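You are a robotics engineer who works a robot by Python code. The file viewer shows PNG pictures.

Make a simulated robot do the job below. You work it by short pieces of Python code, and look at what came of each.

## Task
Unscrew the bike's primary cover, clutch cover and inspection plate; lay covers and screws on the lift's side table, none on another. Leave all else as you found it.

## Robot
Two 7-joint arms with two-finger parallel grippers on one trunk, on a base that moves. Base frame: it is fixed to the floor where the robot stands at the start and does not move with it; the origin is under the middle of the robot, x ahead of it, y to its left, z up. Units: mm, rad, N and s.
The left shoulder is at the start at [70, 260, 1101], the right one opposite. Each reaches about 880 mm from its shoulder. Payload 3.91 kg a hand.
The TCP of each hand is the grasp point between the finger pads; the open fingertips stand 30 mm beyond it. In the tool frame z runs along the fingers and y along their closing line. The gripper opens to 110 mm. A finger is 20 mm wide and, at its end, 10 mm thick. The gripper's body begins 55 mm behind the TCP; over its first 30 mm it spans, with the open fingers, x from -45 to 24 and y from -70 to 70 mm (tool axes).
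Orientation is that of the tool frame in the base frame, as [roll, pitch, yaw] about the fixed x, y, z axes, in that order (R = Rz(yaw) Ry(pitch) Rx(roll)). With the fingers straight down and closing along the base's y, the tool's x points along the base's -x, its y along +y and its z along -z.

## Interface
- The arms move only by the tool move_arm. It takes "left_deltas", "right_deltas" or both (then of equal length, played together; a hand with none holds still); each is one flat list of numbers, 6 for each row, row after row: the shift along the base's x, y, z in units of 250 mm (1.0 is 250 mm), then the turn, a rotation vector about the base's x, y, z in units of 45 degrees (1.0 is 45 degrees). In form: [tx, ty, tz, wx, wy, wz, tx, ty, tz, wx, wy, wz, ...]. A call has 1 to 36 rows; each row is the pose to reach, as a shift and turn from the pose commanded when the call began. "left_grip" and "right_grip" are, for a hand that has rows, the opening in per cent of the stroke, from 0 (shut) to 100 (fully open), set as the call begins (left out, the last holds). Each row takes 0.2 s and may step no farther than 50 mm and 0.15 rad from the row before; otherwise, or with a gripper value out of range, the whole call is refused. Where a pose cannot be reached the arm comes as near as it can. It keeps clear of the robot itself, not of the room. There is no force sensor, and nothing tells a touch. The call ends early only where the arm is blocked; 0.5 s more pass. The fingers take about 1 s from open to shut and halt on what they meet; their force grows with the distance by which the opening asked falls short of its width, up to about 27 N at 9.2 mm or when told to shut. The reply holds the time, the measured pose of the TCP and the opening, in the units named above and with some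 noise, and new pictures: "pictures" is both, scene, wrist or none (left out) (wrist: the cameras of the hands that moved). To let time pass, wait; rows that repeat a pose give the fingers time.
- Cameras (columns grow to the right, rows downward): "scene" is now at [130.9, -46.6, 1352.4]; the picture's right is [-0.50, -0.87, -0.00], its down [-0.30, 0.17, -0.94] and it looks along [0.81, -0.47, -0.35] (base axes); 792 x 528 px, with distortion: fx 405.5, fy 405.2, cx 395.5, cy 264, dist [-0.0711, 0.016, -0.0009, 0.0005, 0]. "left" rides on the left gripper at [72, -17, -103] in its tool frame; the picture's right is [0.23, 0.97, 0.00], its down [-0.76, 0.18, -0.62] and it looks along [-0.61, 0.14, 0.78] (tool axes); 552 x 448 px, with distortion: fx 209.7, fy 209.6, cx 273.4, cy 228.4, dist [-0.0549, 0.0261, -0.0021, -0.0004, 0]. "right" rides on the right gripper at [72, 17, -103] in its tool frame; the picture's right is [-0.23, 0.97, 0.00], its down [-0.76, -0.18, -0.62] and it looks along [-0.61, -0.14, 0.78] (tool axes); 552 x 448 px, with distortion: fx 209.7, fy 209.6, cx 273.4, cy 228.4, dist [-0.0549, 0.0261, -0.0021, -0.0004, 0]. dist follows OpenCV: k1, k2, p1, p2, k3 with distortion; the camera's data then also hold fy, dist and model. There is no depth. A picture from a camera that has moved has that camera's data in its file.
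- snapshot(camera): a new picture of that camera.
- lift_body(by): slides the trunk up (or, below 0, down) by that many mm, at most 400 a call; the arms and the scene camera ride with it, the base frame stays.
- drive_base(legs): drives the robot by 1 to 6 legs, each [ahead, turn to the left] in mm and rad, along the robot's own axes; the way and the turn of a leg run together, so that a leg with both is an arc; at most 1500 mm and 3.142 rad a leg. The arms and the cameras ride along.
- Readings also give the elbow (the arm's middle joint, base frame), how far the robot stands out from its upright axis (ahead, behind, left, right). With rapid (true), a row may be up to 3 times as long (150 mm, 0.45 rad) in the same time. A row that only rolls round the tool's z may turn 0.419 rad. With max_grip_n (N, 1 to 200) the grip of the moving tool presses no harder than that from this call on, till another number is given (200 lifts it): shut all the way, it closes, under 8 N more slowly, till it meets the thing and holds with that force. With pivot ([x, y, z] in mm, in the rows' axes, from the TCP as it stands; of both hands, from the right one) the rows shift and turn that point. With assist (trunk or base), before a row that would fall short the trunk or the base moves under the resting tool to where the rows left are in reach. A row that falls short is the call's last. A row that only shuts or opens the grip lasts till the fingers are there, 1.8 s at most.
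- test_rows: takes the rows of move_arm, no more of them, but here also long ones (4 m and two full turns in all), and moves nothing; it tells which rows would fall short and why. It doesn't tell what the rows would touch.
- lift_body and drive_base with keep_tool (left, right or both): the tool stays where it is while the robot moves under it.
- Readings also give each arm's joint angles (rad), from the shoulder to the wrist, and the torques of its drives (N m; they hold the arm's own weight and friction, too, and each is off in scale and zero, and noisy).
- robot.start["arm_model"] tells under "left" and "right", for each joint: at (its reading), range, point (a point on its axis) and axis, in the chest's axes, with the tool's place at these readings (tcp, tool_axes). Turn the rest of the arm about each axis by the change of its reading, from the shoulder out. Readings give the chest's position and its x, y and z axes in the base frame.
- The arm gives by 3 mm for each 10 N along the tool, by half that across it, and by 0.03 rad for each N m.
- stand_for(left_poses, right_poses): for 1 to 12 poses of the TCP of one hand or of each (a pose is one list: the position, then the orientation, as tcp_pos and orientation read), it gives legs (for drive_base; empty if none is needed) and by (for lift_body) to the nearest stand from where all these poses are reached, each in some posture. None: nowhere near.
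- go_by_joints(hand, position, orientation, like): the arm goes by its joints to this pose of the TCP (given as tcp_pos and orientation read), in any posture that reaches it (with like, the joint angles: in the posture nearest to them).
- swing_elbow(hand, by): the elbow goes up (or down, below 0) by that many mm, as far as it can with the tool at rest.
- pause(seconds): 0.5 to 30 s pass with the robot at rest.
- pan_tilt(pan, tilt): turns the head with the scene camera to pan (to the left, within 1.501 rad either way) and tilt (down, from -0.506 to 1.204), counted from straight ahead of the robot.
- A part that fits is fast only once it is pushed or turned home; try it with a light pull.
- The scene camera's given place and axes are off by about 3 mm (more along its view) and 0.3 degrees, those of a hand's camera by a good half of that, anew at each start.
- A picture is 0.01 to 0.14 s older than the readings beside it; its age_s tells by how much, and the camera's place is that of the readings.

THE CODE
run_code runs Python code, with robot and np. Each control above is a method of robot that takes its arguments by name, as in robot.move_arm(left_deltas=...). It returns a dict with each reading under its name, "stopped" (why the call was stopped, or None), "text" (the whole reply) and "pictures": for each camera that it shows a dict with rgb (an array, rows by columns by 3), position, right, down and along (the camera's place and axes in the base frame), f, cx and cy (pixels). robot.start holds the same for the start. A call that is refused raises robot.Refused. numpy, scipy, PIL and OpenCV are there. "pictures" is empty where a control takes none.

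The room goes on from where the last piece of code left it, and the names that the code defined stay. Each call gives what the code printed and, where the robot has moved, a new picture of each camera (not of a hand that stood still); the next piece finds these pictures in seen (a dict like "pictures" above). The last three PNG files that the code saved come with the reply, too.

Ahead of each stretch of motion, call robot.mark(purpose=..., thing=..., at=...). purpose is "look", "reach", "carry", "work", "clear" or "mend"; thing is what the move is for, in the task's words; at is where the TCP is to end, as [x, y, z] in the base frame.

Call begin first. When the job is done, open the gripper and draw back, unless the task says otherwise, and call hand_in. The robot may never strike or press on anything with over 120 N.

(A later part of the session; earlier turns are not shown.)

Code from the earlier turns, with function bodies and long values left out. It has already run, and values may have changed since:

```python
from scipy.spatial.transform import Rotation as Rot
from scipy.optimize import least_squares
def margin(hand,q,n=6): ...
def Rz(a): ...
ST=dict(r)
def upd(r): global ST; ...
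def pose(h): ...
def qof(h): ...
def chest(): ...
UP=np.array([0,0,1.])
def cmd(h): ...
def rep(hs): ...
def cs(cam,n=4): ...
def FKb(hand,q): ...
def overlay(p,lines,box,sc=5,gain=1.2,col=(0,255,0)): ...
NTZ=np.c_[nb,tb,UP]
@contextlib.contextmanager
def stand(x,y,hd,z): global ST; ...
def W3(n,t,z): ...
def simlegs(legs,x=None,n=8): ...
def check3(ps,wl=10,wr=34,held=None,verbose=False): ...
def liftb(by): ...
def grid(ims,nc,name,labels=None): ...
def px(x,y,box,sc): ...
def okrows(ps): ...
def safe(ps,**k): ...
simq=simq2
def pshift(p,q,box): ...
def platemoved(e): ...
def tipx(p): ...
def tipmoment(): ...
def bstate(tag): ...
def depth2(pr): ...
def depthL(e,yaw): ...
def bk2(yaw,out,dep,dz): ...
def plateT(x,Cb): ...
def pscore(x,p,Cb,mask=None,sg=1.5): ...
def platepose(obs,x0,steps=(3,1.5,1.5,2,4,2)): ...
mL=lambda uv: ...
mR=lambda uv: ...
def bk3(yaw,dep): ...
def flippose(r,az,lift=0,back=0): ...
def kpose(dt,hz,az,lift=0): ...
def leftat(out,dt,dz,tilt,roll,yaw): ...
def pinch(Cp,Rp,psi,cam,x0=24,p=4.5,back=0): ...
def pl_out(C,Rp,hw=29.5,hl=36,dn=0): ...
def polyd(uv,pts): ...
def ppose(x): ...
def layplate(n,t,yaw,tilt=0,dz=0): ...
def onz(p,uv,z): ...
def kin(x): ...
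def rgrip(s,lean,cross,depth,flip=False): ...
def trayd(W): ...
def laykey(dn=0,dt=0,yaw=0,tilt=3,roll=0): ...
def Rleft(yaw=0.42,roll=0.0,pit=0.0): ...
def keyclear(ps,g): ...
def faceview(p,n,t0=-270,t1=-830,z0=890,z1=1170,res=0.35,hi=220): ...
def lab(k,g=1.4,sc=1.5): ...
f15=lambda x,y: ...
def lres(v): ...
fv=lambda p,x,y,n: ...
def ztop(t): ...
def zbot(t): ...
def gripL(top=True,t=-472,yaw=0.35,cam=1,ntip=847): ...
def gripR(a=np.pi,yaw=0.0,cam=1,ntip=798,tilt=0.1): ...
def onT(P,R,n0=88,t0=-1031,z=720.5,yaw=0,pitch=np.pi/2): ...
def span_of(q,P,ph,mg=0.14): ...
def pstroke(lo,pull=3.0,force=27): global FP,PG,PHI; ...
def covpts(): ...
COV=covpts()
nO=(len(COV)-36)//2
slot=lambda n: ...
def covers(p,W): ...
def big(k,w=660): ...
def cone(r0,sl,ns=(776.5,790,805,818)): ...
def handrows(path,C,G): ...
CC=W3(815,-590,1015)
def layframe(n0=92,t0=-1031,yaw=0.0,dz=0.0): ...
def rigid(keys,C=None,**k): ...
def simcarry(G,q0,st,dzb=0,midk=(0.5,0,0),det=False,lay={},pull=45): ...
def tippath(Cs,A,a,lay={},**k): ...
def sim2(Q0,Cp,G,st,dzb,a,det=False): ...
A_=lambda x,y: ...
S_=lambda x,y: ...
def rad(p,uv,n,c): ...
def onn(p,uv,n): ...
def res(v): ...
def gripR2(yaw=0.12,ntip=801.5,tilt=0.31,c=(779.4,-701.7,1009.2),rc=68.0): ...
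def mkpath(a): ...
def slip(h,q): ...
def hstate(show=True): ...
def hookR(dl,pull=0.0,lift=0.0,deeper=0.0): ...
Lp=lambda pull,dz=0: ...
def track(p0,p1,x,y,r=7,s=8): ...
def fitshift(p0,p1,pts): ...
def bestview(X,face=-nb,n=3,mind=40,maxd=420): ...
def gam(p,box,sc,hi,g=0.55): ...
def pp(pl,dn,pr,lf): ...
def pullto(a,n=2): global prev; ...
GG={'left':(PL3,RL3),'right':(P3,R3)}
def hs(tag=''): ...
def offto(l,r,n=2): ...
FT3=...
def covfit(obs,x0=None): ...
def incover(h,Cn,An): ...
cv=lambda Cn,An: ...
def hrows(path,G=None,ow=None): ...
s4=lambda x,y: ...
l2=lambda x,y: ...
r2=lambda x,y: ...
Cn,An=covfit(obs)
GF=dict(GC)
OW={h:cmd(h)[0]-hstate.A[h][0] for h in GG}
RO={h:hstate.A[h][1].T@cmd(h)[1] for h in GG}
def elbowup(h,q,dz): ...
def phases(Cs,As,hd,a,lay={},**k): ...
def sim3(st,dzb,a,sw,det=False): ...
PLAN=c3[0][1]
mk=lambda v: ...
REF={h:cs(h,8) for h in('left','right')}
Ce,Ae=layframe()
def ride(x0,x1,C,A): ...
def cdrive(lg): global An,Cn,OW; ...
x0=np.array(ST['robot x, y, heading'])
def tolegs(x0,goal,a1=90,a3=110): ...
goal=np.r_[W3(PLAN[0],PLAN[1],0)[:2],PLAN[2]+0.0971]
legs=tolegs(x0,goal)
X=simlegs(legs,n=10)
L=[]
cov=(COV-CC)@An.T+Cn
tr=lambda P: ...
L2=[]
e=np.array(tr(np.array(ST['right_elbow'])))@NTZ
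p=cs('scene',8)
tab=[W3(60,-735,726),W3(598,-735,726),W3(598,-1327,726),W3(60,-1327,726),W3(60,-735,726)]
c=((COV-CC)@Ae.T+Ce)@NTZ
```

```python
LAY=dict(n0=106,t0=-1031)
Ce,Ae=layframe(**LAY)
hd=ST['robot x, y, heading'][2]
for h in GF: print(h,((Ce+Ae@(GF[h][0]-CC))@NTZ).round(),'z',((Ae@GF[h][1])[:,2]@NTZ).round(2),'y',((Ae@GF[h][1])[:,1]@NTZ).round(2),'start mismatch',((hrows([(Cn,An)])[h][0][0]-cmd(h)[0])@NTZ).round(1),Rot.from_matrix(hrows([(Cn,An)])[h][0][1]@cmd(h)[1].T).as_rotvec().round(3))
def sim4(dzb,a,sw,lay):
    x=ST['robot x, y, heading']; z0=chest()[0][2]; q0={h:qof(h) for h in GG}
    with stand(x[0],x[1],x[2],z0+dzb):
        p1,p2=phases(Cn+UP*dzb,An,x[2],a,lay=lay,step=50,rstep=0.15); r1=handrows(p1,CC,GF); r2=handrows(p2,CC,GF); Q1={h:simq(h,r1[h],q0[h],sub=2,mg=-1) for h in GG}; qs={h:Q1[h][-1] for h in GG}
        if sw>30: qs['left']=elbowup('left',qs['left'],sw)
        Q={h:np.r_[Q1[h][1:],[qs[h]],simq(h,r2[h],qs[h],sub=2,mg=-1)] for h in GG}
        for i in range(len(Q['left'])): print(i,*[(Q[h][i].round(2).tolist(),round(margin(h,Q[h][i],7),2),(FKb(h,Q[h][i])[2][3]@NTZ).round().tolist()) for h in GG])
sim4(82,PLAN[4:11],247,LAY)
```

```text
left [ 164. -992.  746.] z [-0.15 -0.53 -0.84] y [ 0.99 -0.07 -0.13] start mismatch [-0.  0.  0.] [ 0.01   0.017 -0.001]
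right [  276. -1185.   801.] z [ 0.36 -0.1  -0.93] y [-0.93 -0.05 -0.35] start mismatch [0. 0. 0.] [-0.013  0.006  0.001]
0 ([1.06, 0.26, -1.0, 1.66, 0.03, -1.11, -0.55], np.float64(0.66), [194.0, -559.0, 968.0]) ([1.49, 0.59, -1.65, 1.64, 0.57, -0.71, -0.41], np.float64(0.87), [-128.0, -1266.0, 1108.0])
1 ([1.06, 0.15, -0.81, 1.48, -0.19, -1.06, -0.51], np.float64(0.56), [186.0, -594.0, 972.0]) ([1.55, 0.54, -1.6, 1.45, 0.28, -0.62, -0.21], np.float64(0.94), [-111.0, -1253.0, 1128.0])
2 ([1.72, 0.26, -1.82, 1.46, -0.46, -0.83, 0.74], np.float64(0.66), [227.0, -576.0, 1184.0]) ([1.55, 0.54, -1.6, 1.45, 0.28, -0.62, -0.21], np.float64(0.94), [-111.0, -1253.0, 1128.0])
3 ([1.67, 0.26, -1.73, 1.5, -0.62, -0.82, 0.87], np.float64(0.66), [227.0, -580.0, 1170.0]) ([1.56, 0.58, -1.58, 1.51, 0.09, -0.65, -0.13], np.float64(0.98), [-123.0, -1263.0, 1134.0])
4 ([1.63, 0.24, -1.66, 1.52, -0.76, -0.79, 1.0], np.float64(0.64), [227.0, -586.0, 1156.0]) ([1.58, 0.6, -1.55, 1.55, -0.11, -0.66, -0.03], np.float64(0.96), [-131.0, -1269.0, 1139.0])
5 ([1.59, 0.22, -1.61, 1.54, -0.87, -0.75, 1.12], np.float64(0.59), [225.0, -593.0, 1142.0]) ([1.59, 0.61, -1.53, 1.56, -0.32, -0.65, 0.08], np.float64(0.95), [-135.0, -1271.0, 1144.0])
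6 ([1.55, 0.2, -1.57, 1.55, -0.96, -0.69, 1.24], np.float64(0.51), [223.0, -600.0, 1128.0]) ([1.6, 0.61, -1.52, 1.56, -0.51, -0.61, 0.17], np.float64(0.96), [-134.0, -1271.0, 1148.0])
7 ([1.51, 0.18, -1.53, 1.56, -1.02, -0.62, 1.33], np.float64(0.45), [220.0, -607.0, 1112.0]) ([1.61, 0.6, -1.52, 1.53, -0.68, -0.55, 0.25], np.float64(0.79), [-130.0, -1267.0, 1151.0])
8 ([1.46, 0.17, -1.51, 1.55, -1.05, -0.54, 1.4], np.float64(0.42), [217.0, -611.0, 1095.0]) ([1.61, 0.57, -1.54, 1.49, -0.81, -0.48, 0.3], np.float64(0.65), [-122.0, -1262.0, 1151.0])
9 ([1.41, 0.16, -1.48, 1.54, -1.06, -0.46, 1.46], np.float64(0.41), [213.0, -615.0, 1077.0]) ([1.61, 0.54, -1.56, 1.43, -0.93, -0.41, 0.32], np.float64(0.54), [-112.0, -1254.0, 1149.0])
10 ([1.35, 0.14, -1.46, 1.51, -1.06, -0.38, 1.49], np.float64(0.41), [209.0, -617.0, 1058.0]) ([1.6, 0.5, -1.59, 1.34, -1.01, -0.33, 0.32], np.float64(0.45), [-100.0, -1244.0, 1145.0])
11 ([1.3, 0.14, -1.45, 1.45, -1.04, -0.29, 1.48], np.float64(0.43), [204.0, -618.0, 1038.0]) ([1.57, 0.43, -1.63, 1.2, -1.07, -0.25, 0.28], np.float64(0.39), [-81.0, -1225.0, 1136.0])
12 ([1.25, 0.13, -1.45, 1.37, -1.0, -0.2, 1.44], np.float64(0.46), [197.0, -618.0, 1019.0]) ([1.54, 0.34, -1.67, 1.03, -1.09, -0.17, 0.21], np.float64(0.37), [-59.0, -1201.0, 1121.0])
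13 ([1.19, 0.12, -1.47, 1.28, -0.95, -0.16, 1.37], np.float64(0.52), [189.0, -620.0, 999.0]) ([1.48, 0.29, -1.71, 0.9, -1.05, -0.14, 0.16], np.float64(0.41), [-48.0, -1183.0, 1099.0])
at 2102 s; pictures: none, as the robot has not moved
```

```python
sim4(82,PLAN[4:11],0,LAY)
print([ (j['range']) for j in robot.start['arm_model']['left']['joints']] if 'joints' in robot.start['arm_model']['left'] else robot.start['arm_model']['left'])
```

```text
0 ([1.06, 0.26, -1.0, 1.66, 0.03, -1.11, -0.55], np.float64(0.66), [194.0, -559.0, 968.0]) ([1.49, 0.59, -1.65, 1.64, 0.57, -0.71, -0.41], np.float64(0.87), [-128.0, -1266.0, 1108.0])
1 ([1.06, 0.15, -0.81, 1.48, -0.19, -1.06, -0.51], np.float64(0.56), [186.0, -594.0, 972.0]) ([1.55, 0.54, -1.6, 1.45, 0.28, -0.62, -0.21], np.float64(0.94), [-111.0, -1253.0, 1128.0])
2 ([1.06, 0.15, -0.81, 1.48, -0.19, -1.06, -0.51], np.float64(0.56), [186.0, -594.0, 972.0]) ([1.55, 0.54, -1.6, 1.45, 0.28, -0.62, -0.21], np.float64(0.94), [-111.0, -1253.0, 1128.0])
3 ([0.99, 0.1, -0.7, 1.52, -0.31, -1.16, -0.45], np.float64(0.5), [167.0, -607.0, 947.0]) ([1.56, 0.58, -1.58, 1.51, 0.09, -0.65, -0.13], np.float64(0.98), [-123.0, -1263.0, 1134.0])
4 ([0.9, 0.01, -0.57, 1.56, -0.44, -1.26, -0.42], np.float64(0.42), [141.0, -626.0, 921.0]) ([1.58, 0.6, -1.55, 1.55, -0.11, -0.66, -0.03], np.float64(0.96), [-131.0, -1269.0, 1139.0])
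5 ([0.81, -0.09, -0.43, 1.58, -0.54, -1.36, -0.41], np.float64(0.31), [108.0, -650.0, 898.0]) ([1.59, 0.61, -1.53, 1.56, -0.32, -0.65, 0.08], np.float64(0.95), [-135.0, -1271.0, 1144.0])
6 ([0.73, -0.2, -0.3, 1.6, -0.62, -1.46, -0.43], np.float64(0.2), [70.0, -675.0, 881.0]) ([1.6, 0.61, -1.52, 1.56, -0.51, -0.61, 0.17], np.float64(0.96), [-134.0, -1271.0, 1148.0])
7 ([0.65, -0.32, -0.19, 1.61, -0.66, -1.55, -0.46], np.float64(0.09), [31.0, -699.0, 871.0]) ([1.61, 0.6, -1.52, 1.53, -0.68, -0.55, 0.25], np.float64(0.79), [-130.0, -1267.0, 1151.0])
8 ([0.59, -0.42, -0.09, 1.61, -0.67, -1.63, -0.49], np.float64(-0.02), [-5.0, -718.0, 867.0]) ([1.61, 0.57, -1.54, 1.49, -0.81, -0.48, 0.3], np.float64(0.65), [-122.0, -1262.0, 1151.0])
9 ([0.54, -0.5, -0.01, 1.6, -0.66, -1.69, -0.51], np.float64(-0.1), [-35.0, -734.0, 867.0]) ([1.61, 0.54, -1.56, 1.43, -0.93, -0.41, 0.32], np.float64(0.54), [-112.0, -1254.0, 1149.0])
10 ([0.5, -0.57, 0.07, 1.58, -0.64, -1.74, -0.54], np.float64(-0.17), [-59.0, -745.0, 870.0]) ([1.6, 0.5, -1.59, 1.34, -1.01, -0.33, 0.32], np.float64(0.45), [-100.0, -1244.0, 1145.0])
11 ([0.48, -0.62, 0.16, 1.52, -0.61, -1.77, -0.57], np.float64(-0.21), [-71.0, -753.0, 875.0]) ([1.57, 0.43, -1.63, 1.2, -1.07, -0.25, 0.28], np.float64(0.39), [-81.0, -1225.0, 1136.0])
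12 ([0.49, -0.62, 0.23, 1.44, -0.59, -1.76, -0.59], np.float64(-0.22), [-70.0, -754.0, 875.0]) ([1.54, 0.34, -1.67, 1.03, -1.09, -0.17, 0.21], np.float64(0.37), [-59.0, -1201.0, 1121.0])
13 ([0.47, -0.59, 0.25, 1.35, -0.58, -1.68, -0.6], np.float64(-0.19), [-66.0, -744.0, 866.0]) ([1.48, 0.29, -1.71, 0.9, -1.05, -0.14, 0.16], np.float64(0.41), [-48.0, -1183.0, 1099.0])
{'at': [2.80562, -0.23632, -2.40995, 1.26257, -0.52971, 1.45997, -2.90754], 'range': [[-1.15192, 2.96706], [-0.40143, 2.56563], [-2.56563, 2.56563], [0.03491, 2.51327], [-1.46608, 1.46608], [-2.00713, 2.00713], [-3.00197, 3.00197]], 'point': [[69.9, 188.0, 0.0], [69.9, 260.4, 0.0], [106.2, 233.9, 104.2], [211.3, 151.8, 335.2], [381.1, -9.2, 343.8], [456.1, -27.0, 335.2], [456.1, -27.0, 280.2]], 'axis': [[0.0, -1.0, 0.0002], [-0.9441, 0.0001, 0.3296], [-0.3204, 0.2339, -0.9179], [0.6882, 0.7234, -0.0559], [-0.1078, 0.0257, -0.9938], [0.2314, 0.9729, 0.0001], [0.0002, -0.0001, 1.0]], 'slides': [False, False, False, False, False, False, False], 'tcp': [456.1, -27.0, 145.2], 'tool_axes': [[-1.0, -0.0005, 0.0002], [-0.0005, 1.0, 0.0001], [-0.0002, 0.0001, -1.0]]}
at 2102 s; pictures: none, as the robot has not moved
```

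```python
robot.mark(purpose='carry',thing='primary cover',at=[float(v) for v in (Ce+Ae@(GF['right'][0]-CC))])
z0=chest()[0][2]; liftb(82); Cn=Cn+UP*(chest()[0][2]-z0)
RW={h:Rot.from_matrix(cmd(h)[1]@(An@GF[h][1]).T).as_rotvec() for h in GF}
def hrows2(path,f0,f1):
    N=len(path); return {h:[(p+A@(GF[h][0]-CC)+OW[h],Rot.from_rotvec(RW[h]*(f0+(f1-f0)*(i+1)/N)).as_matrix()@A@GF[h][1]) for i,(p,A) in enumerate(path)] for h in GF}
p1,p2=phases(Cn,An,hd,PLAN[4:11],lay=LAY,step=22,rstep=0.06)
r1=hrows2(p1,1,0.85); print(len(p1),len(p2))
check3(r1,wl=72,wr=20)
if safe(r1):
    Cn,An=p1[-1]
rep(['left','right']); hstate(); print(ST['left_elbow'],chest()[0])
```

```text
dz 80.5 None
7 27
rows 7 {'arms': 115.0, 'envL': 248.0, 'envR': 288.0, 'forearms': 171.0, 'furn': 200.0, 'mgL': 0.55, 'mgR': 0.36} qL [ 1.05  0.15 -0.8   1.5  -0.15 -1.06 -0.56] qR [ 1.54  0.53 -1.56  1.47  0.27 -0.65 -0.23]
left t 2106.0 pos [ 497.3 -939.2 1040.2] err [ 1.7 -4.8 -9.4] rot err [ 0.007  0.025 -0.003] w 72.4 q [ 1.04  0.13 -0.77  1.47 -0.17 -1.06 -0.57]
right t 2106.0 pos [  468.1 -1126.7  1168.3] err [-0.3 -7.2 -8.5] rot err [-0.016  0.009  0.002] w 20.2 q [ 1.54  0.55 -1.58  1.47  0.28 -0.62 -0.23]
  l TCP [ 400.6 -981.3 1041.9] lag [-2.  -3.2 -7.8] F [-9.8  2.2 15.3] w 72.4 slip [(0.5, -1.0, 0.83), (0.0, 0.25, 0.75), (1.0, -1.0, 0.59)]
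  r TCP [  356.6 -1167.9  1168.8] lag [-0.9 -8.3 -7.9] F [-1.5 -0.7  9.6] w 20.2 slip [(0.25, -0.25, 0.75), (0.25, -0.75, 0.82), (1.0, -1.0, 0.38)]
[234.9, -580.8, 962.8] [-240.5 -725.4 1134.8]
at 2106 s; pictures: scene, right, left
```

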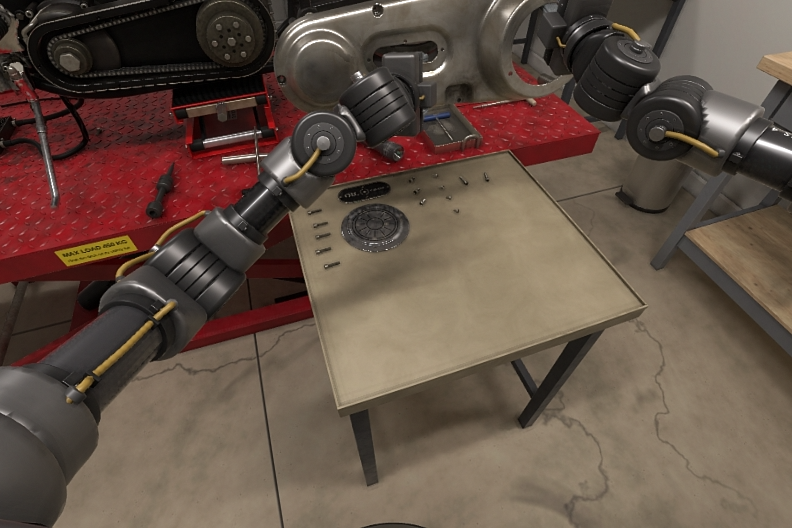

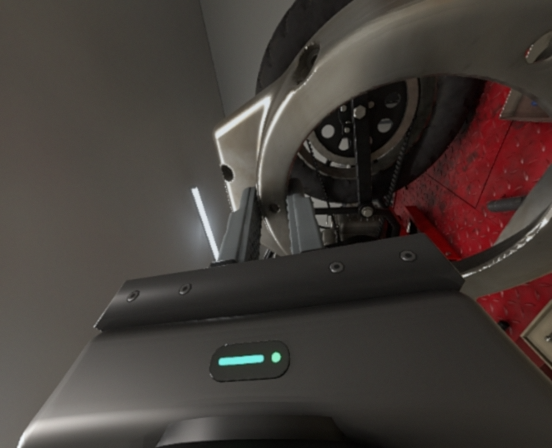

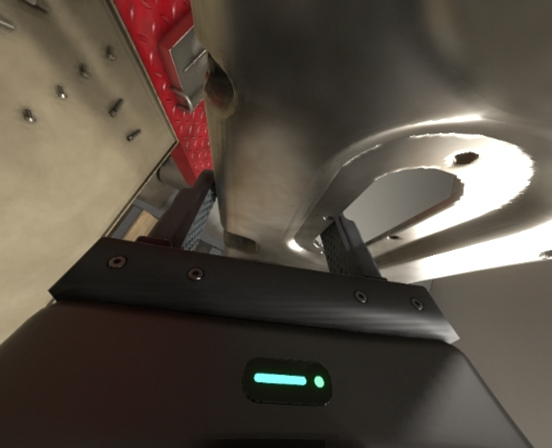

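```python
def slipmax():
    hstate(); return max(np.hypot(*s[:2]) for h in REF for s in slip(h,hstate.o[h])[:2])
r=upd(robot.swing_elbow(hand='left',by=90.0)); print(r['stopped'],r['text'][:200]); rep(['left','right']); print(ST['left_elbow'],chest()[0]); s=slipmax(); print(s)
```

```text
None time: 2107.4
left_tcp_pos: [497.6, -938.7, 1041.2]
left_orientation: [1.868, 0.138, 1.06]
left_gripper_width: 72.3
left_joint angles: [1.319, 0.274, -1.196, 1.461, -0.394, -0.979, 0.082]
left_joint to
left t 2107.4 pos [ 497.6 -938.7 1041.2] err [ 2.  -4.3 -8.4] rot err [ 0.006  0.027 -0.003] w 72.3 q [ 1.32  0.27 -1.2   1.46 -0.39 -0.98  0.08]
right t 2107.4 pos [  468.5 -1128.5  1167.9] err [ 0.1 -9.  -8.9] rot err [-0.013  0.008 -0.003] w 20.2 q [ 1.54  0.55 -1.58  1.47  0.28 -0.63 -0.23]
[273.3, -545.7, 1052.8] [-241.5 -725.3 1135.2]
  l TCP [ 401.3 -981.1 1043. ] lag [-1.3 -3.  -6.6] F [ 1.2 -3.9 15.3] w 72.3 slip [(0.0, 0.0, 0.83), (0.0, 0.5, 0.74), (0.5, -0.25, 0.61)]
  r TCP [  355.3 -1167.4  1168.7] lag [-2.2 -7.8 -8. ] F [5.1 1.4 7.9] w 20.2 slip [(0.25, -0.25, 0.74), (0.5, -0.5, 0.81), (1.0, -1.25, 0.41)]
0.7071067811865476
at 2107 s; pictures: scene
```

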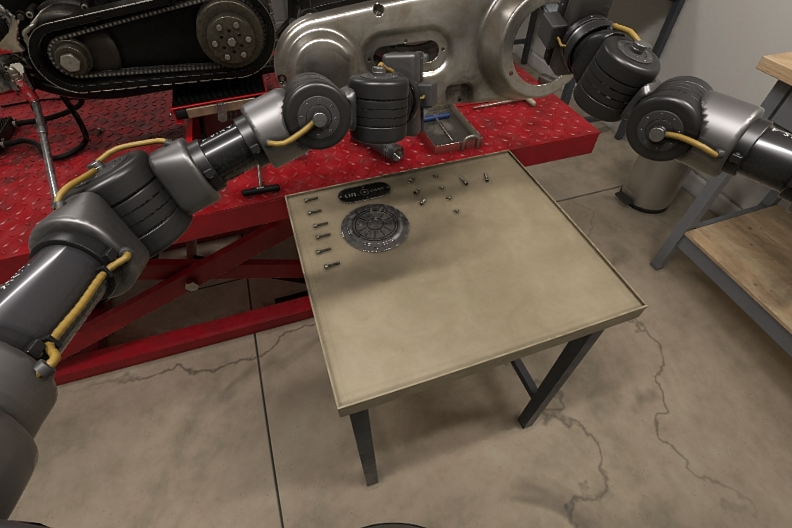

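```python
r=upd(robot.swing_elbow(hand='left',by=135.0)); print(r['stopped']); rep(['left']); print(ST['left_elbow'],chest()[0]); s=slipmax(); print(s)
r2=hrows2(p2,0.85,0.0)
check3(r2,wl=72,wr=20); print(okrows(r2))
for i,(C_,A_) in enumerate(p2):
    c=((COV-CC)@A_.T+C_)@NTZ; print(i,'n',c[:,0].min().round(),c[:,0].max().round(),'low',c[:,2].min().round(),'tilt to go',round(np.degrees(Rot.from_matrix(A_@Ae.T).magnitude())))
if s<3 and okrows(r2):
    K=13
    if safe({h:v[:K] for h,v in r2.items()}): Cn,An=p2[K-1]
    rep(['left','right']); print(slipmax(),ST['left_elbow'],chest()[0])
```

```text
None
left t 2108.9 pos [ 497.1 -938.4 1040.9] err [ 1.5 -4.  -8.7] rot err [ 0.004  0.028 -0.004] w 72.3 q [ 1.75  0.25 -1.87  1.46 -0.46 -0.81  0.81]
[274.6, -559.9, 1192.6] [-239.5 -725.1 1135. ]
  l TCP [ 401.7 -980.6 1042.2] lag [-0.9 -2.6 -7.5] F [ 12.4 -10.8  13.9] w 72.3 slip [(-0.5, 1.0, 0.85), (0.0, 0.5, 0.75), (0.0, 0.25, 0.61)]
  r TCP [  355.4 -1167.2  1168.5] lag [-2.1 -7.6 -8.3] F [4.5 1.1 7.7] w 20.2 slip [(0.25, -0.25, 0.76), (0.5, -0.5, 0.8), (1.0, -1.25, 0.4)]
1.118033988749895
rows 27 {'arms': 116.0, 'envL': -5.0, 'envR': 52.0, 'forearms': 128.0, 'furn': 122.0, 'mgL': 0.45, 'mgR': 0.33} qL [ 1.24  0.13 -1.55  1.33 -0.91 -0.13  1.44] qR [ 1.49  0.3  -1.67  0.95 -1.09 -0.17  0.18]
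True
0 n 326.0 455.0 low 981.0 tilt to go 77
1 n 315.0 454.0 low 970.0 tilt to go 74
2 n 304.0 452.0 low 959.0 tilt to go 71
3 n 294.0 451.0 low 949.0 tilt to go 68
4 n 283.0 449.0 low 938.0 tilt to go 65
5 n 272.0 447.0 low 927.0 tilt to go 62
6 n 261.0 444.0 low 917.0 tilt to go 59
7 n 250.0 441.0 low 907.0 tilt to go 55
8 n 239.0 438.0 low 897.0 tilt to go 52
9 n 228.0 434.0 low 887.0 tilt to go 49
10 n 218.0 430.0 low 877.0 tilt to go 45
11 n 207.0 425.0 low 868.0 tilt to go 42
12 n 197.0 420.0 low 858.0 tilt to go 39
13 n 187.0 414.0 low 849.0 tilt to go 35
14 n 178.0 408.0 low 841.0 tilt to go 32
15 n 169.0 401.0 low 833.0 tilt to go 28
16 n 160.0 394.0 low 825.0 tilt to go 25
17 n 150.0 387.0 low 817.0 tilt to go 22
18 n 139.0 379.0 low 810.0 tilt to go 18
19 n 128.0 371.0 low 803.0 tilt to go 15
20 n 119.0 364.0 low 796.0 tilt to go 12
21 n 115.0 360.0 low 789.0 tilt to go 9
22 n 113.0 358.0 low 781.0 tilt to go 6
23 n 111.0 356.0 low 773.0 tilt to go 3
24 n 110.0 355.0 low 763.0 tilt to go 1
25 n 110.0 354.0 low 747.0 tilt to go 0
26 n 110.0 354.0 low 728.0 tilt to go 0
left t 2112.0 pos [ 349.6 -961.1  903.9] err [-1.4 -3.8 -8.5] rot err [ 0.009  0.021 -0.002] w 72.5 q [ 1.54  0.17 -1.6   1.56 -0.99 -0.56  1.4 ]
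right t 2112.0 pos [  417.1 -1145.3  1024.3] err [-0.1 -7.9 -7.1] rot err [-0.005  0.017  0.003] w 20.2 q [ 1.62  0.6  -1.52  1.53 -0.74 -0.53  0.27]
  l TCP [ 253.  -990.2  905. ] lag [-3.5 -3.4 -7.4] F [ 5.8 -6.9 13.7] w 72.5 slip [(-2.0, -8.0, 0.74), (0.0, -2.0, 0.59), (12.0, -2.0, 0.15)]
  r TCP [  302.6 -1179.6  1024.7] lag [-2.3 -7.1 -6.7] F [7.9 0.7 4.6] w 20.2 slip [(0.75, 0.0, 0.43), (0.0, -1.25, 0.44), (-5.5, 11.75, 0.28)]
8.246211251235321 [275.7, -588.0, 1121.0] [-241.2 -724.7 1134.5]
at 2112 s; pictures: scene, right, left
```

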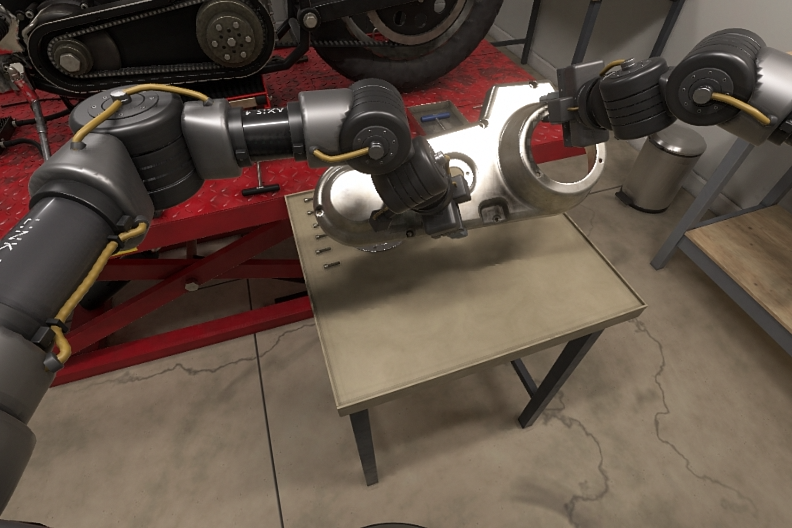

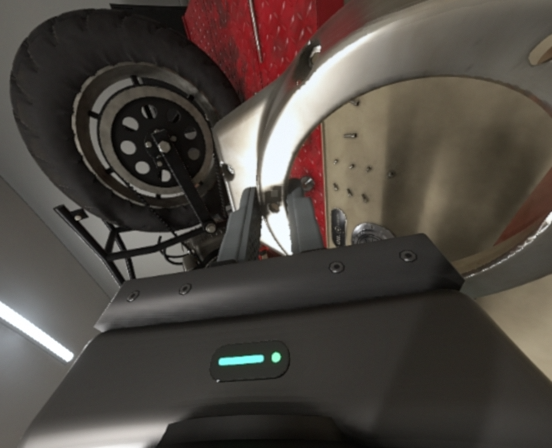

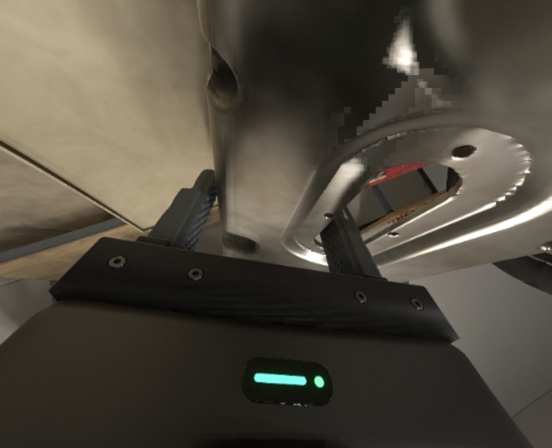

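```python
o=hstate.o
grid([overlay(REF['left'],[],(160,110,520,290),sc=2,gain=1.5),overlay(o['left'],[],(160,110,520,290),sc=2,gain=1.5),overlay(REF['right'],[],(160,110,520,290),sc=2,gain=1.5),overlay(o['right'],[],(160,110,520,290),sc=2,gain=1.5)],2,'cmp.png')
for h in GF: incover(h,Cn,An)
p=cs('scene',6); overlay(p,cv(Cn,An),(290,60,640,280),sc=4,gain=1.2).save('ov.png'); print(FT3.keys())
```

```text
left TCP in cover [ 826.5 -511.6  957.3] z [ 0.83 -0.53 -0.16] y [ 0.15 -0.08  0.99] pad tip corners [[851.0, -539.0, 988.0], [862.0, -522.0, 988.0], [841.0, -533.0, 917.0], [852.0, -516.0, 917.0]]
right TCP in cover [ 770.  -702.9 1070.9] z [ 0.94 -0.09  0.34] y [ 0.34 -0.05 -0.94] pad tip corners [[803.0, -696.0, 1071.0], [800.0, -716.0, 1072.0], [796.0, -695.0, 1090.0], [794.0, -715.0, 1091.0]]
dict_keys(['plL', 'plR', 'plT', 'plB', 'dT', 'dL', 'dR', 'topmid', 'topcorner', 'toprear', 'front'])
at 2112 s; pictures: cmp.png, ov.png
```

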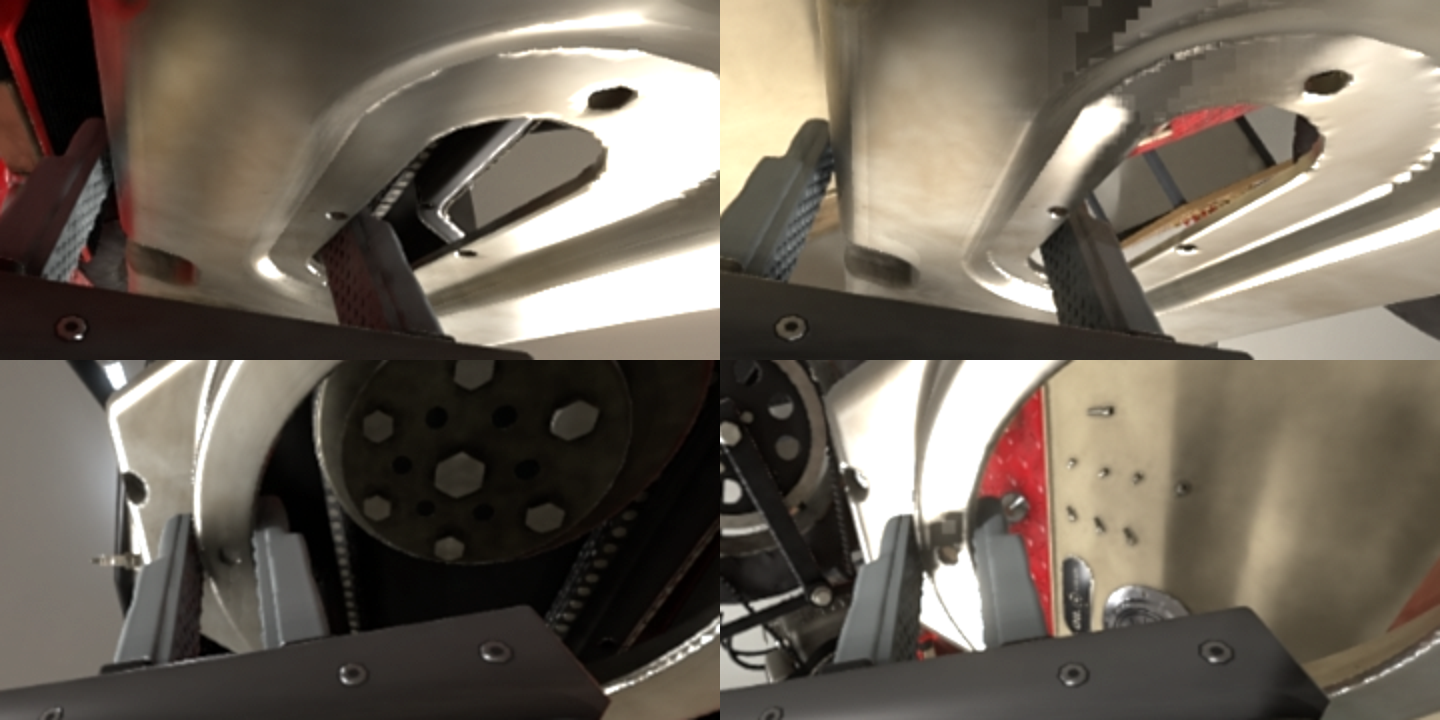

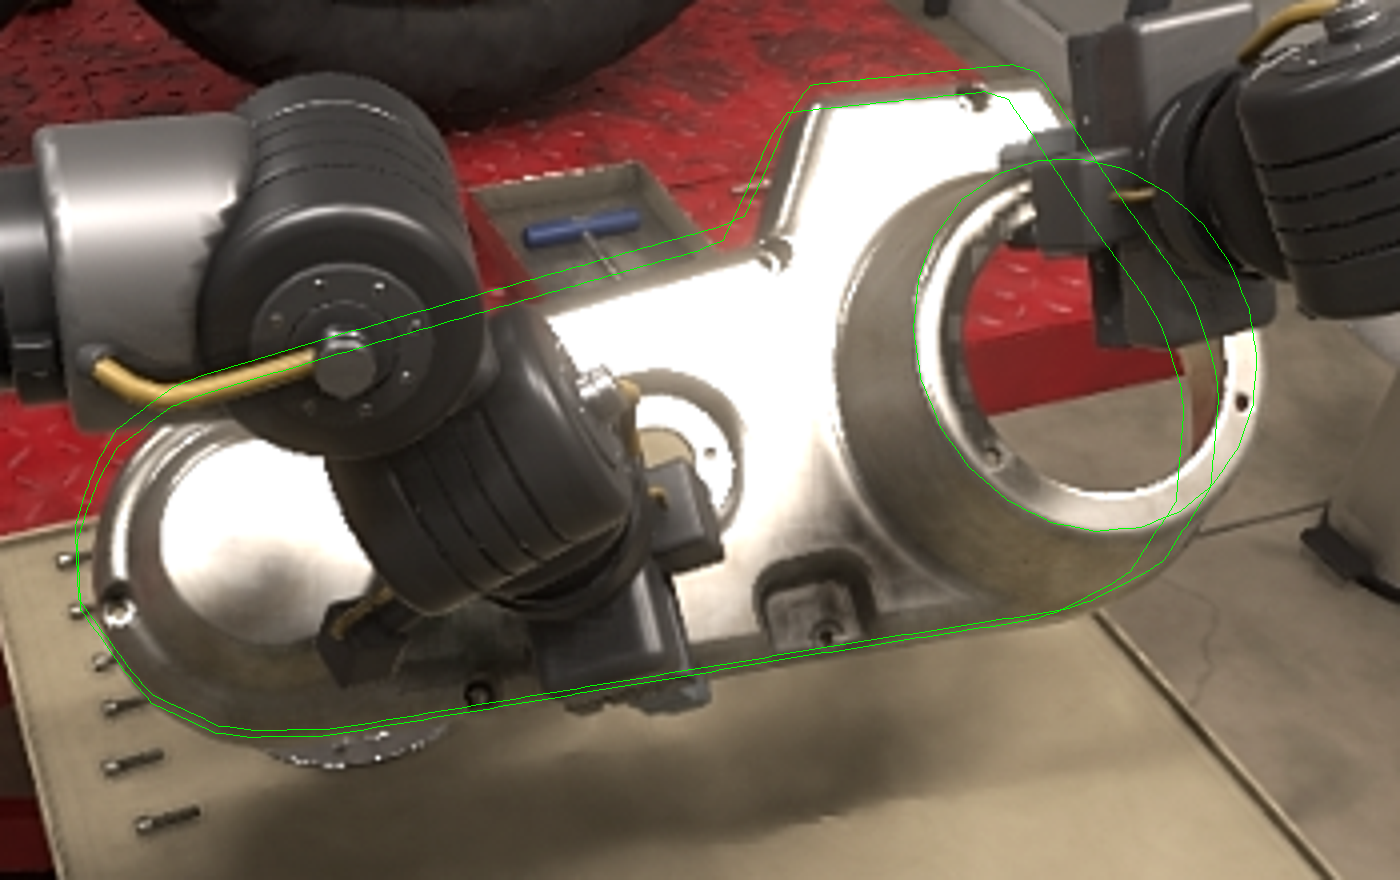

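```python
rr={h:v[13:26] for h,v in r2.items()}
if safe(rr): Cn,An=p2[25]
rep(['left','right']); print(slipmax(),ST['left_elbow'],chest()[0])
for h in GF: incover(h,Cn,An)
p=cs('scene',6); overlay(p,cv(Cn,An)+[tab],(270,130,670,430),sc=4,gain=1.2).save('ov.png')
```

```text
left t 2115.9 pos [ 257.4 -975.7  772.2] err [-0.5 -2.9 -5.5] rot err [-0.001  0.019 -0.011] w 73.0 q [ 1.26  0.12 -1.53  1.31 -0.93 -0.1   1.44]
right t 2115.9 pos [  384.  -1157.1   829.7] err [-2.9 -8.5 -4.5] rot err [-0.003  0.006  0.013] w 20.2 q [ 1.52  0.31 -1.69  0.96 -1.1  -0.15  0.17]
  l TCP [ 160.6 -995.8  774.6] lag [-1.7 -2.6 -3.2] F [ 1.2 -5.1  5.2] w 73.0 slip [(5.5, 4.5, 0.23), (-6.25, 0.75, 0.26), (12.0, 4.75, 0.09)]
  r TCP [  270.5 -1188.1   830. ] lag [-3.1 -7.4 -4.2] F [-2.9 -0.1 13.1] w 20.2 slip [(1.25, -1.0, 0.4), (4.25, 0.5, 0.37), (5.75, 12.0, 0.15)]
7.106335201775948 [254.9, -599.7, 1016.6] [-241.7 -726.2 1136.9]
left TCP in cover [ 825.6 -510.8  959.6] z [ 0.83 -0.53 -0.17] y [ 0.15 -0.08  0.98] pad tip corners [[851.0, -538.0, 991.0], [861.0, -521.0, 990.0], [840.0, -532.0, 919.0], [850.0, -515.0, 918.0]]
right TCP in cover [ 770.1 -703.1 1069.5] z [ 0.93 -0.09  0.35] y [ 0.35 -0.06 -0.94] pad tip corners [[803.0, -697.0, 1070.0], [800.0, -716.0, 1071.0], [796.0, -695.0, 1089.0], [793.0, -715.0, 1090.0]]
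at 2116 s; pictures: scene, right, left, ov.png
```

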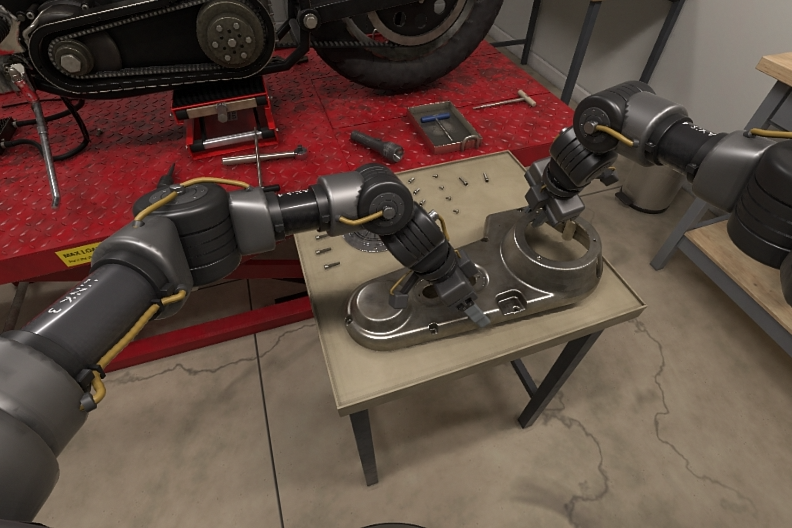

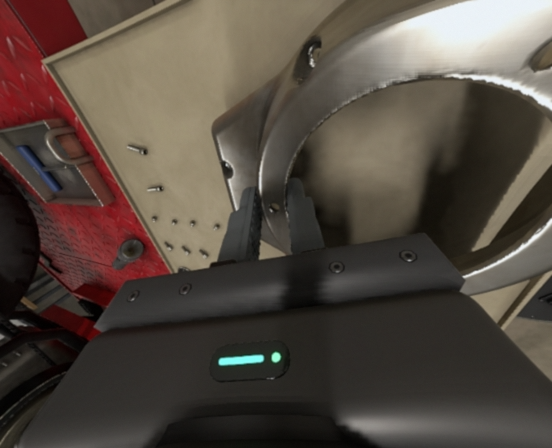

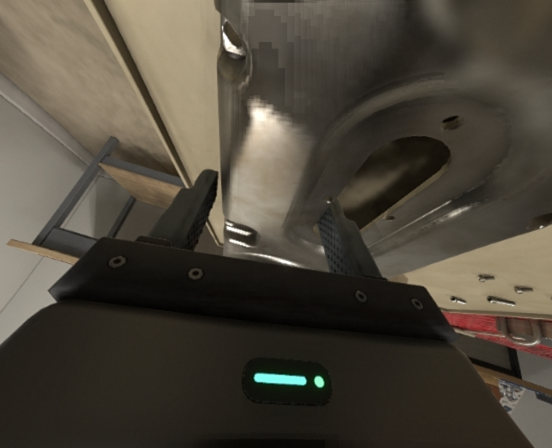

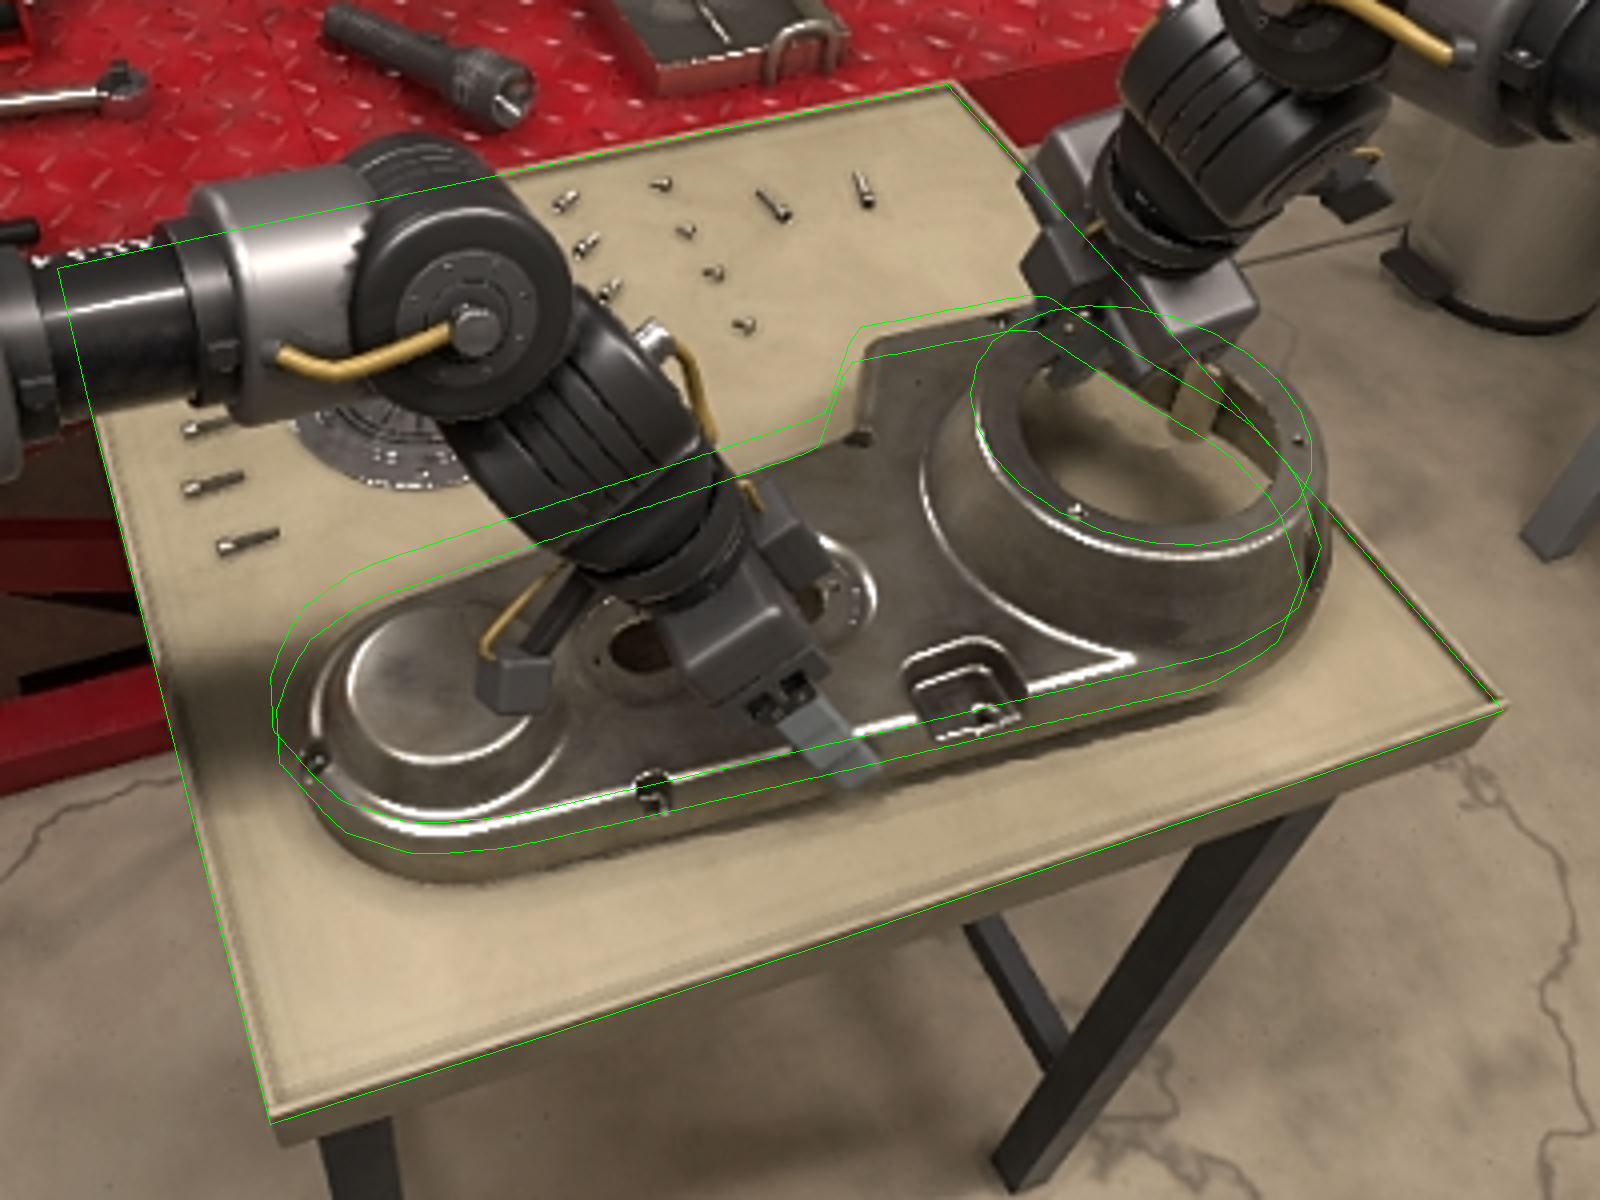

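```python
bx=(270,130,670,430); o=hstate.o
obs=[(p,'dL',px(1078,513,bx,4)),(p,'dR',px(1299,441,bx,4)),(p,'plL',px(597,661,bx,4)),(p,'plR',px(857,596,bx,4)),(p,'front',px(315,764,bx,4)),(o['left'],'plL',np.array([451,122.])),(o['left'],'plT',np.array([390,216.])),(o['right'],'dT',np.array([275,208.]))]
Cm,Am=covfit(obs,(Cn,An))
print('shift',((Cm-Cn)@NTZ).round(1),'rot',np.degrees(Rot.from_matrix(Am@An.T).as_rotvec()@NTZ).round(1))
c=((COV-CC)@Am.T+Cm)@NTZ; print(c[:nO].round().tolist()); print(c[nO:2*nO].round().tolist())
for h in GF: incover(h,Cm,Am)
overlay(p,cv(Cm,Am)+[tab],bx,sc=4,gain=1.2).save('ov.png')
grid([overlay(o['left'],[[Cm+Am@(FT3[k]-CC),Cm+Am@(FT3[k]-CC)+UP*3] for k in ('plL','plT','plB')],(160,0,520,290),sc=2,gain=2.0),overlay(o['right'],[[Cm+Am@(FT3[k]-CC),Cm+Am@(FT3[k]-CC)+UP*3] for k in ('dT','dR')],(192,0,552,290),sc=2,gain=1.8)],2,'cmp.png')
```

```text
fit 3.9 cam offsets [-2.9 -1.8 -0.1  0.9  0.7 -1.4  2.   1.1  1.5]
shift [-6.5 -3.1 -4.8] rot [-2.6  4.9 -0.5]
[[199.0, -782.0, 730.0], [212.0, -785.0, 729.0], [226.0, -788.0, 728.0], [238.0, -795.0, 727.0], [249.0, -803.0, 726.0], [259.0, -812.0, 726.0], [265.0, -825.0, 726.0], [271.0, -838.0, 726.0], [273.0, -852.0, 727.0], [274.0, -865.0, 727.0], [275.0, -879.0, 728.0], [276.0, -893.0, 728.0], [277.0, -907.0, 729.0], [278.0, -921.0, 729.0], [279.0, -935.0, 730.0], [280.0, -949.0, 730.0], [282.0, -963.0, 731.0], [283.0, -977.0, 731.0], [284.0, -991.0, 732.0], [285.0, -1005.0, 732.0], [286.0, -1019.0, 733.0], [287.0, -1033.0, 733.0], [288.0, -1047.0, 734.0], [289.0, -1061.0, 735.0], [290.0, -1075.0, 735.0], [292.0, -1088.0, 735.0], [303.0, -1097.0, 735.0], [314.0, -1106.0, 734.0], [324.0, -1115.0, 734.0], [335.0, -1124.0, 733.0], [343.0, -1134.0, 733.0], [342.0, -1148.0, 734.0], [341.0, -1162.0, 735.0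], [341.0, -1176.0, 735.0], [340.0, -1190.0, 736.0], [339.0, -1204.0, 737.0], [338.0, -1218.0, 737.0], [337.0, -1232.0, 738.0], [332.0, -1243.0, 739.0], [319.0, -1248.0, 740.0], [306.0, -1252.0, 742.0], [293.0, -1257.0, 743.0], [280.0, -1262.0, 744.0], [267.0, -1267.0, 746.0], [254.0, -1272.0, 747.0], [241.0, -1278.0, 748.0], [228.0, -1283.0, 750.0], [215.0, -1287.0, 751.0], [201.0, -1287.0, 752.0], [187.0, -1288.0, 753.0], [174.0, -1286.0, 754.0], [161.0, -1280.0, 755.0], [148.0, -1274.0, 756.0], [135.0, -1269.0, 757.0], [127.0, -1258.0, 757.0], [118.0, -1247.0, 758.0], [109.0, -1236.0, 758.0], [105.0, -1223.0, 758.0], [103.0, -1209.0, 757.0], [100.0, -1195.0, 757.0], [99.0, -1181.0, 756.0], [101.0, -1167.0, 755.0], [102.0, -1153.0, 755.0], [103.0, -1140.0, 754.0], [104.0, -1126.0, 753.0], [106.0, -1112.0, 753.0], [107.0, -1098.0, 752.0], [108.0, -1084.0, 751.0], [109.0, -1070.0, 750.0], [110.0, -1056.0, 750.0], [111.0, -1042.0, 749.0], [113.0, -1028.0, 748.0], [114.0, -1014.0, 748.0], [115.0, -1000.0, 747.0], [116.0, -986.0, 746.0], [117.0, -972.0, 745.0], [118.0, -958.0, 745.0], [119.0, -945.0, 744.0], [121.0, -931.0, 743.0], [122.0, -917.0, 742.0], [123.0, -903.0, 742.0], [124.0, -889.0, 741.0], [125.0, -875.0, 740.0], [127.0, -861.0, 740.0], [130.0, -847.0, 739.0], [133.0, -834.0, 738.0], [138.0, -821.0, 737.0], [147.0, -810.0, 736.0], [156.0, -800.0, 734.0], [168.0, -793.0, 733.0], [181.0, -789.0, 732.0], [194.0, -784.0, 730.0]]
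[[201.0, -781.0, 755.0], [214.0, -784.0, 754.0], [228.0, -787.0, 753.0], [240.0, -794.0, 752.0], [251.0, -802.0, 751.0], [261.0, -811.0, 751.0], [267.0, -824.0, 751.0], [273.0, -837.0, 751.0], [275.0, -850.0, 751.0], [276.0, -864.0, 752.0], [277.0, -878.0, 753.0], [278.0, -892.0, 753.0], [279.0, -906.0, 754.0], [280.0, -920.0, 754.0], [282.0, -934.0, 755.0], [283.0, -948.0, 755.0], [284.0, -962.0, 756.0], [285.0, -976.0, 756.0], [286.0, -990.0, 757.0], [287.0, -1004.0, 757.0], [288.0, -1018.0, 758.0], [289.0, -1032.0, 758.0], [290.0, -1046.0, 759.0], [291.0, -1060.0, 759.0], [292.0, -1074.0, 760.0], [295.0, -1087.0, 760.0], [305.0, -1096.0, 760.0], [316.0, -1105.0, 759.0], [327.0, -1114.0, 759.0], [337.0, -1123.0, 758.0], [345.0, -1133.0, 758.0], [344.0, -1147.0, 759.0], [344.0, -1161.0, 759.0], [343.0, -1175.0, 760.0], [342.0, -1189.0, 761.0], [341.0, -1203.0, 762.0], [340.0, -1217.0, 762.0], [339.0, -1231.0, 763.0], [334.0, -1242.0, 764.0], [321.0, -1246.0, 765.0], [308.0, -1251.0, 766.0], [295.0, -1256.0, 768.0], [282.0, -1261.0, 769.0], [269.0, -1266.0, 771.0], [256.0, -1271.0, 772.0], [243.0, -1277.0, 773.0], [230.0, -1282.0, 775.0], [217.0, -1286.0, 776.0], [203.0, -1286.0, 777.0], [189.0, -1287.0, 778.0], [176.0, -1284.0, 779.0], [163.0, -1279.0, 780.0], [150.0, -1273.0, 781.0], [137.0, -1268.0, 782.0], [129.0, -1257.0, 782.0], [120.0, -1246.0, 782.0], [111.0, -1235.0, 783.0], [108.0, -1222.0, 782.0], [105.0, -1208.0, 782.0], [102.0, -1194.0, 782.0], [102.0, -1180.0, 781.0], [103.0, -1166.0, 780.0], [104.0, -1152.0, 780.0], [105.0, -1138.0, 779.0], [106.0, -1125.0, 778.0], [108.0, -1111.0, 777.0], [109.0, -1097.0, 777.0], [110.0, -1083.0, 776.0], [111.0, -1069.0, 775.0], [112.0, -1055.0, 775.0], [114.0, -1041.0, 774.0], [115.0, -1027.0, 773.0], [116.0, -1013.0, 772.0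], [117.0, -999.0, 772.0], [118.0, -985.0, 771.0], [119.0, -971.0, 770.0], [120.0, -957.0, 770.0], [122.0, -943.0, 769.0], [123.0, -929.0, 768.0], [124.0, -916.0, 767.0], [125.0, -902.0, 767.0], [126.0, -888.0, 766.0], [127.0, -874.0, 765.0], [129.0, -860.0, 764.0], [132.0, -846.0, 764.0], [135.0, -833.0, 763.0], [140.0, -820.0, 762.0], [149.0, -809.0, 760.0], [158.0, -798.0, 759.0], [170.0, -792.0, 758.0], [183.0, -787.0, 757.0], [196.0, -783.0, 755.0]]
left TCP in cover [ 821.2 -507.9  965.9] z [ 0.87 -0.49 -0.1 ] y [ 0.07 -0.07  1.  ] pad tip corners [[845.0, -534.0, 999.0], [855.0, -516.0, 1000.0], [840.0, -529.0, 926.0], [850.0, -511.0, 927.0]]
right TCP in cover [ 765.2 -701.7 1072.8] z [ 0.9  -0.05  0.43] y [ 0.43 -0.05 -0.9 ] pad tip corners [[797.0, -694.0, 1076.0], [796.0, -714.0, 1077.0], [789.0, -693.0, 1095.0], [787.0, -713.0, 1095.0]]
at 2116 s; pictures: ov.png, cmp.png
```

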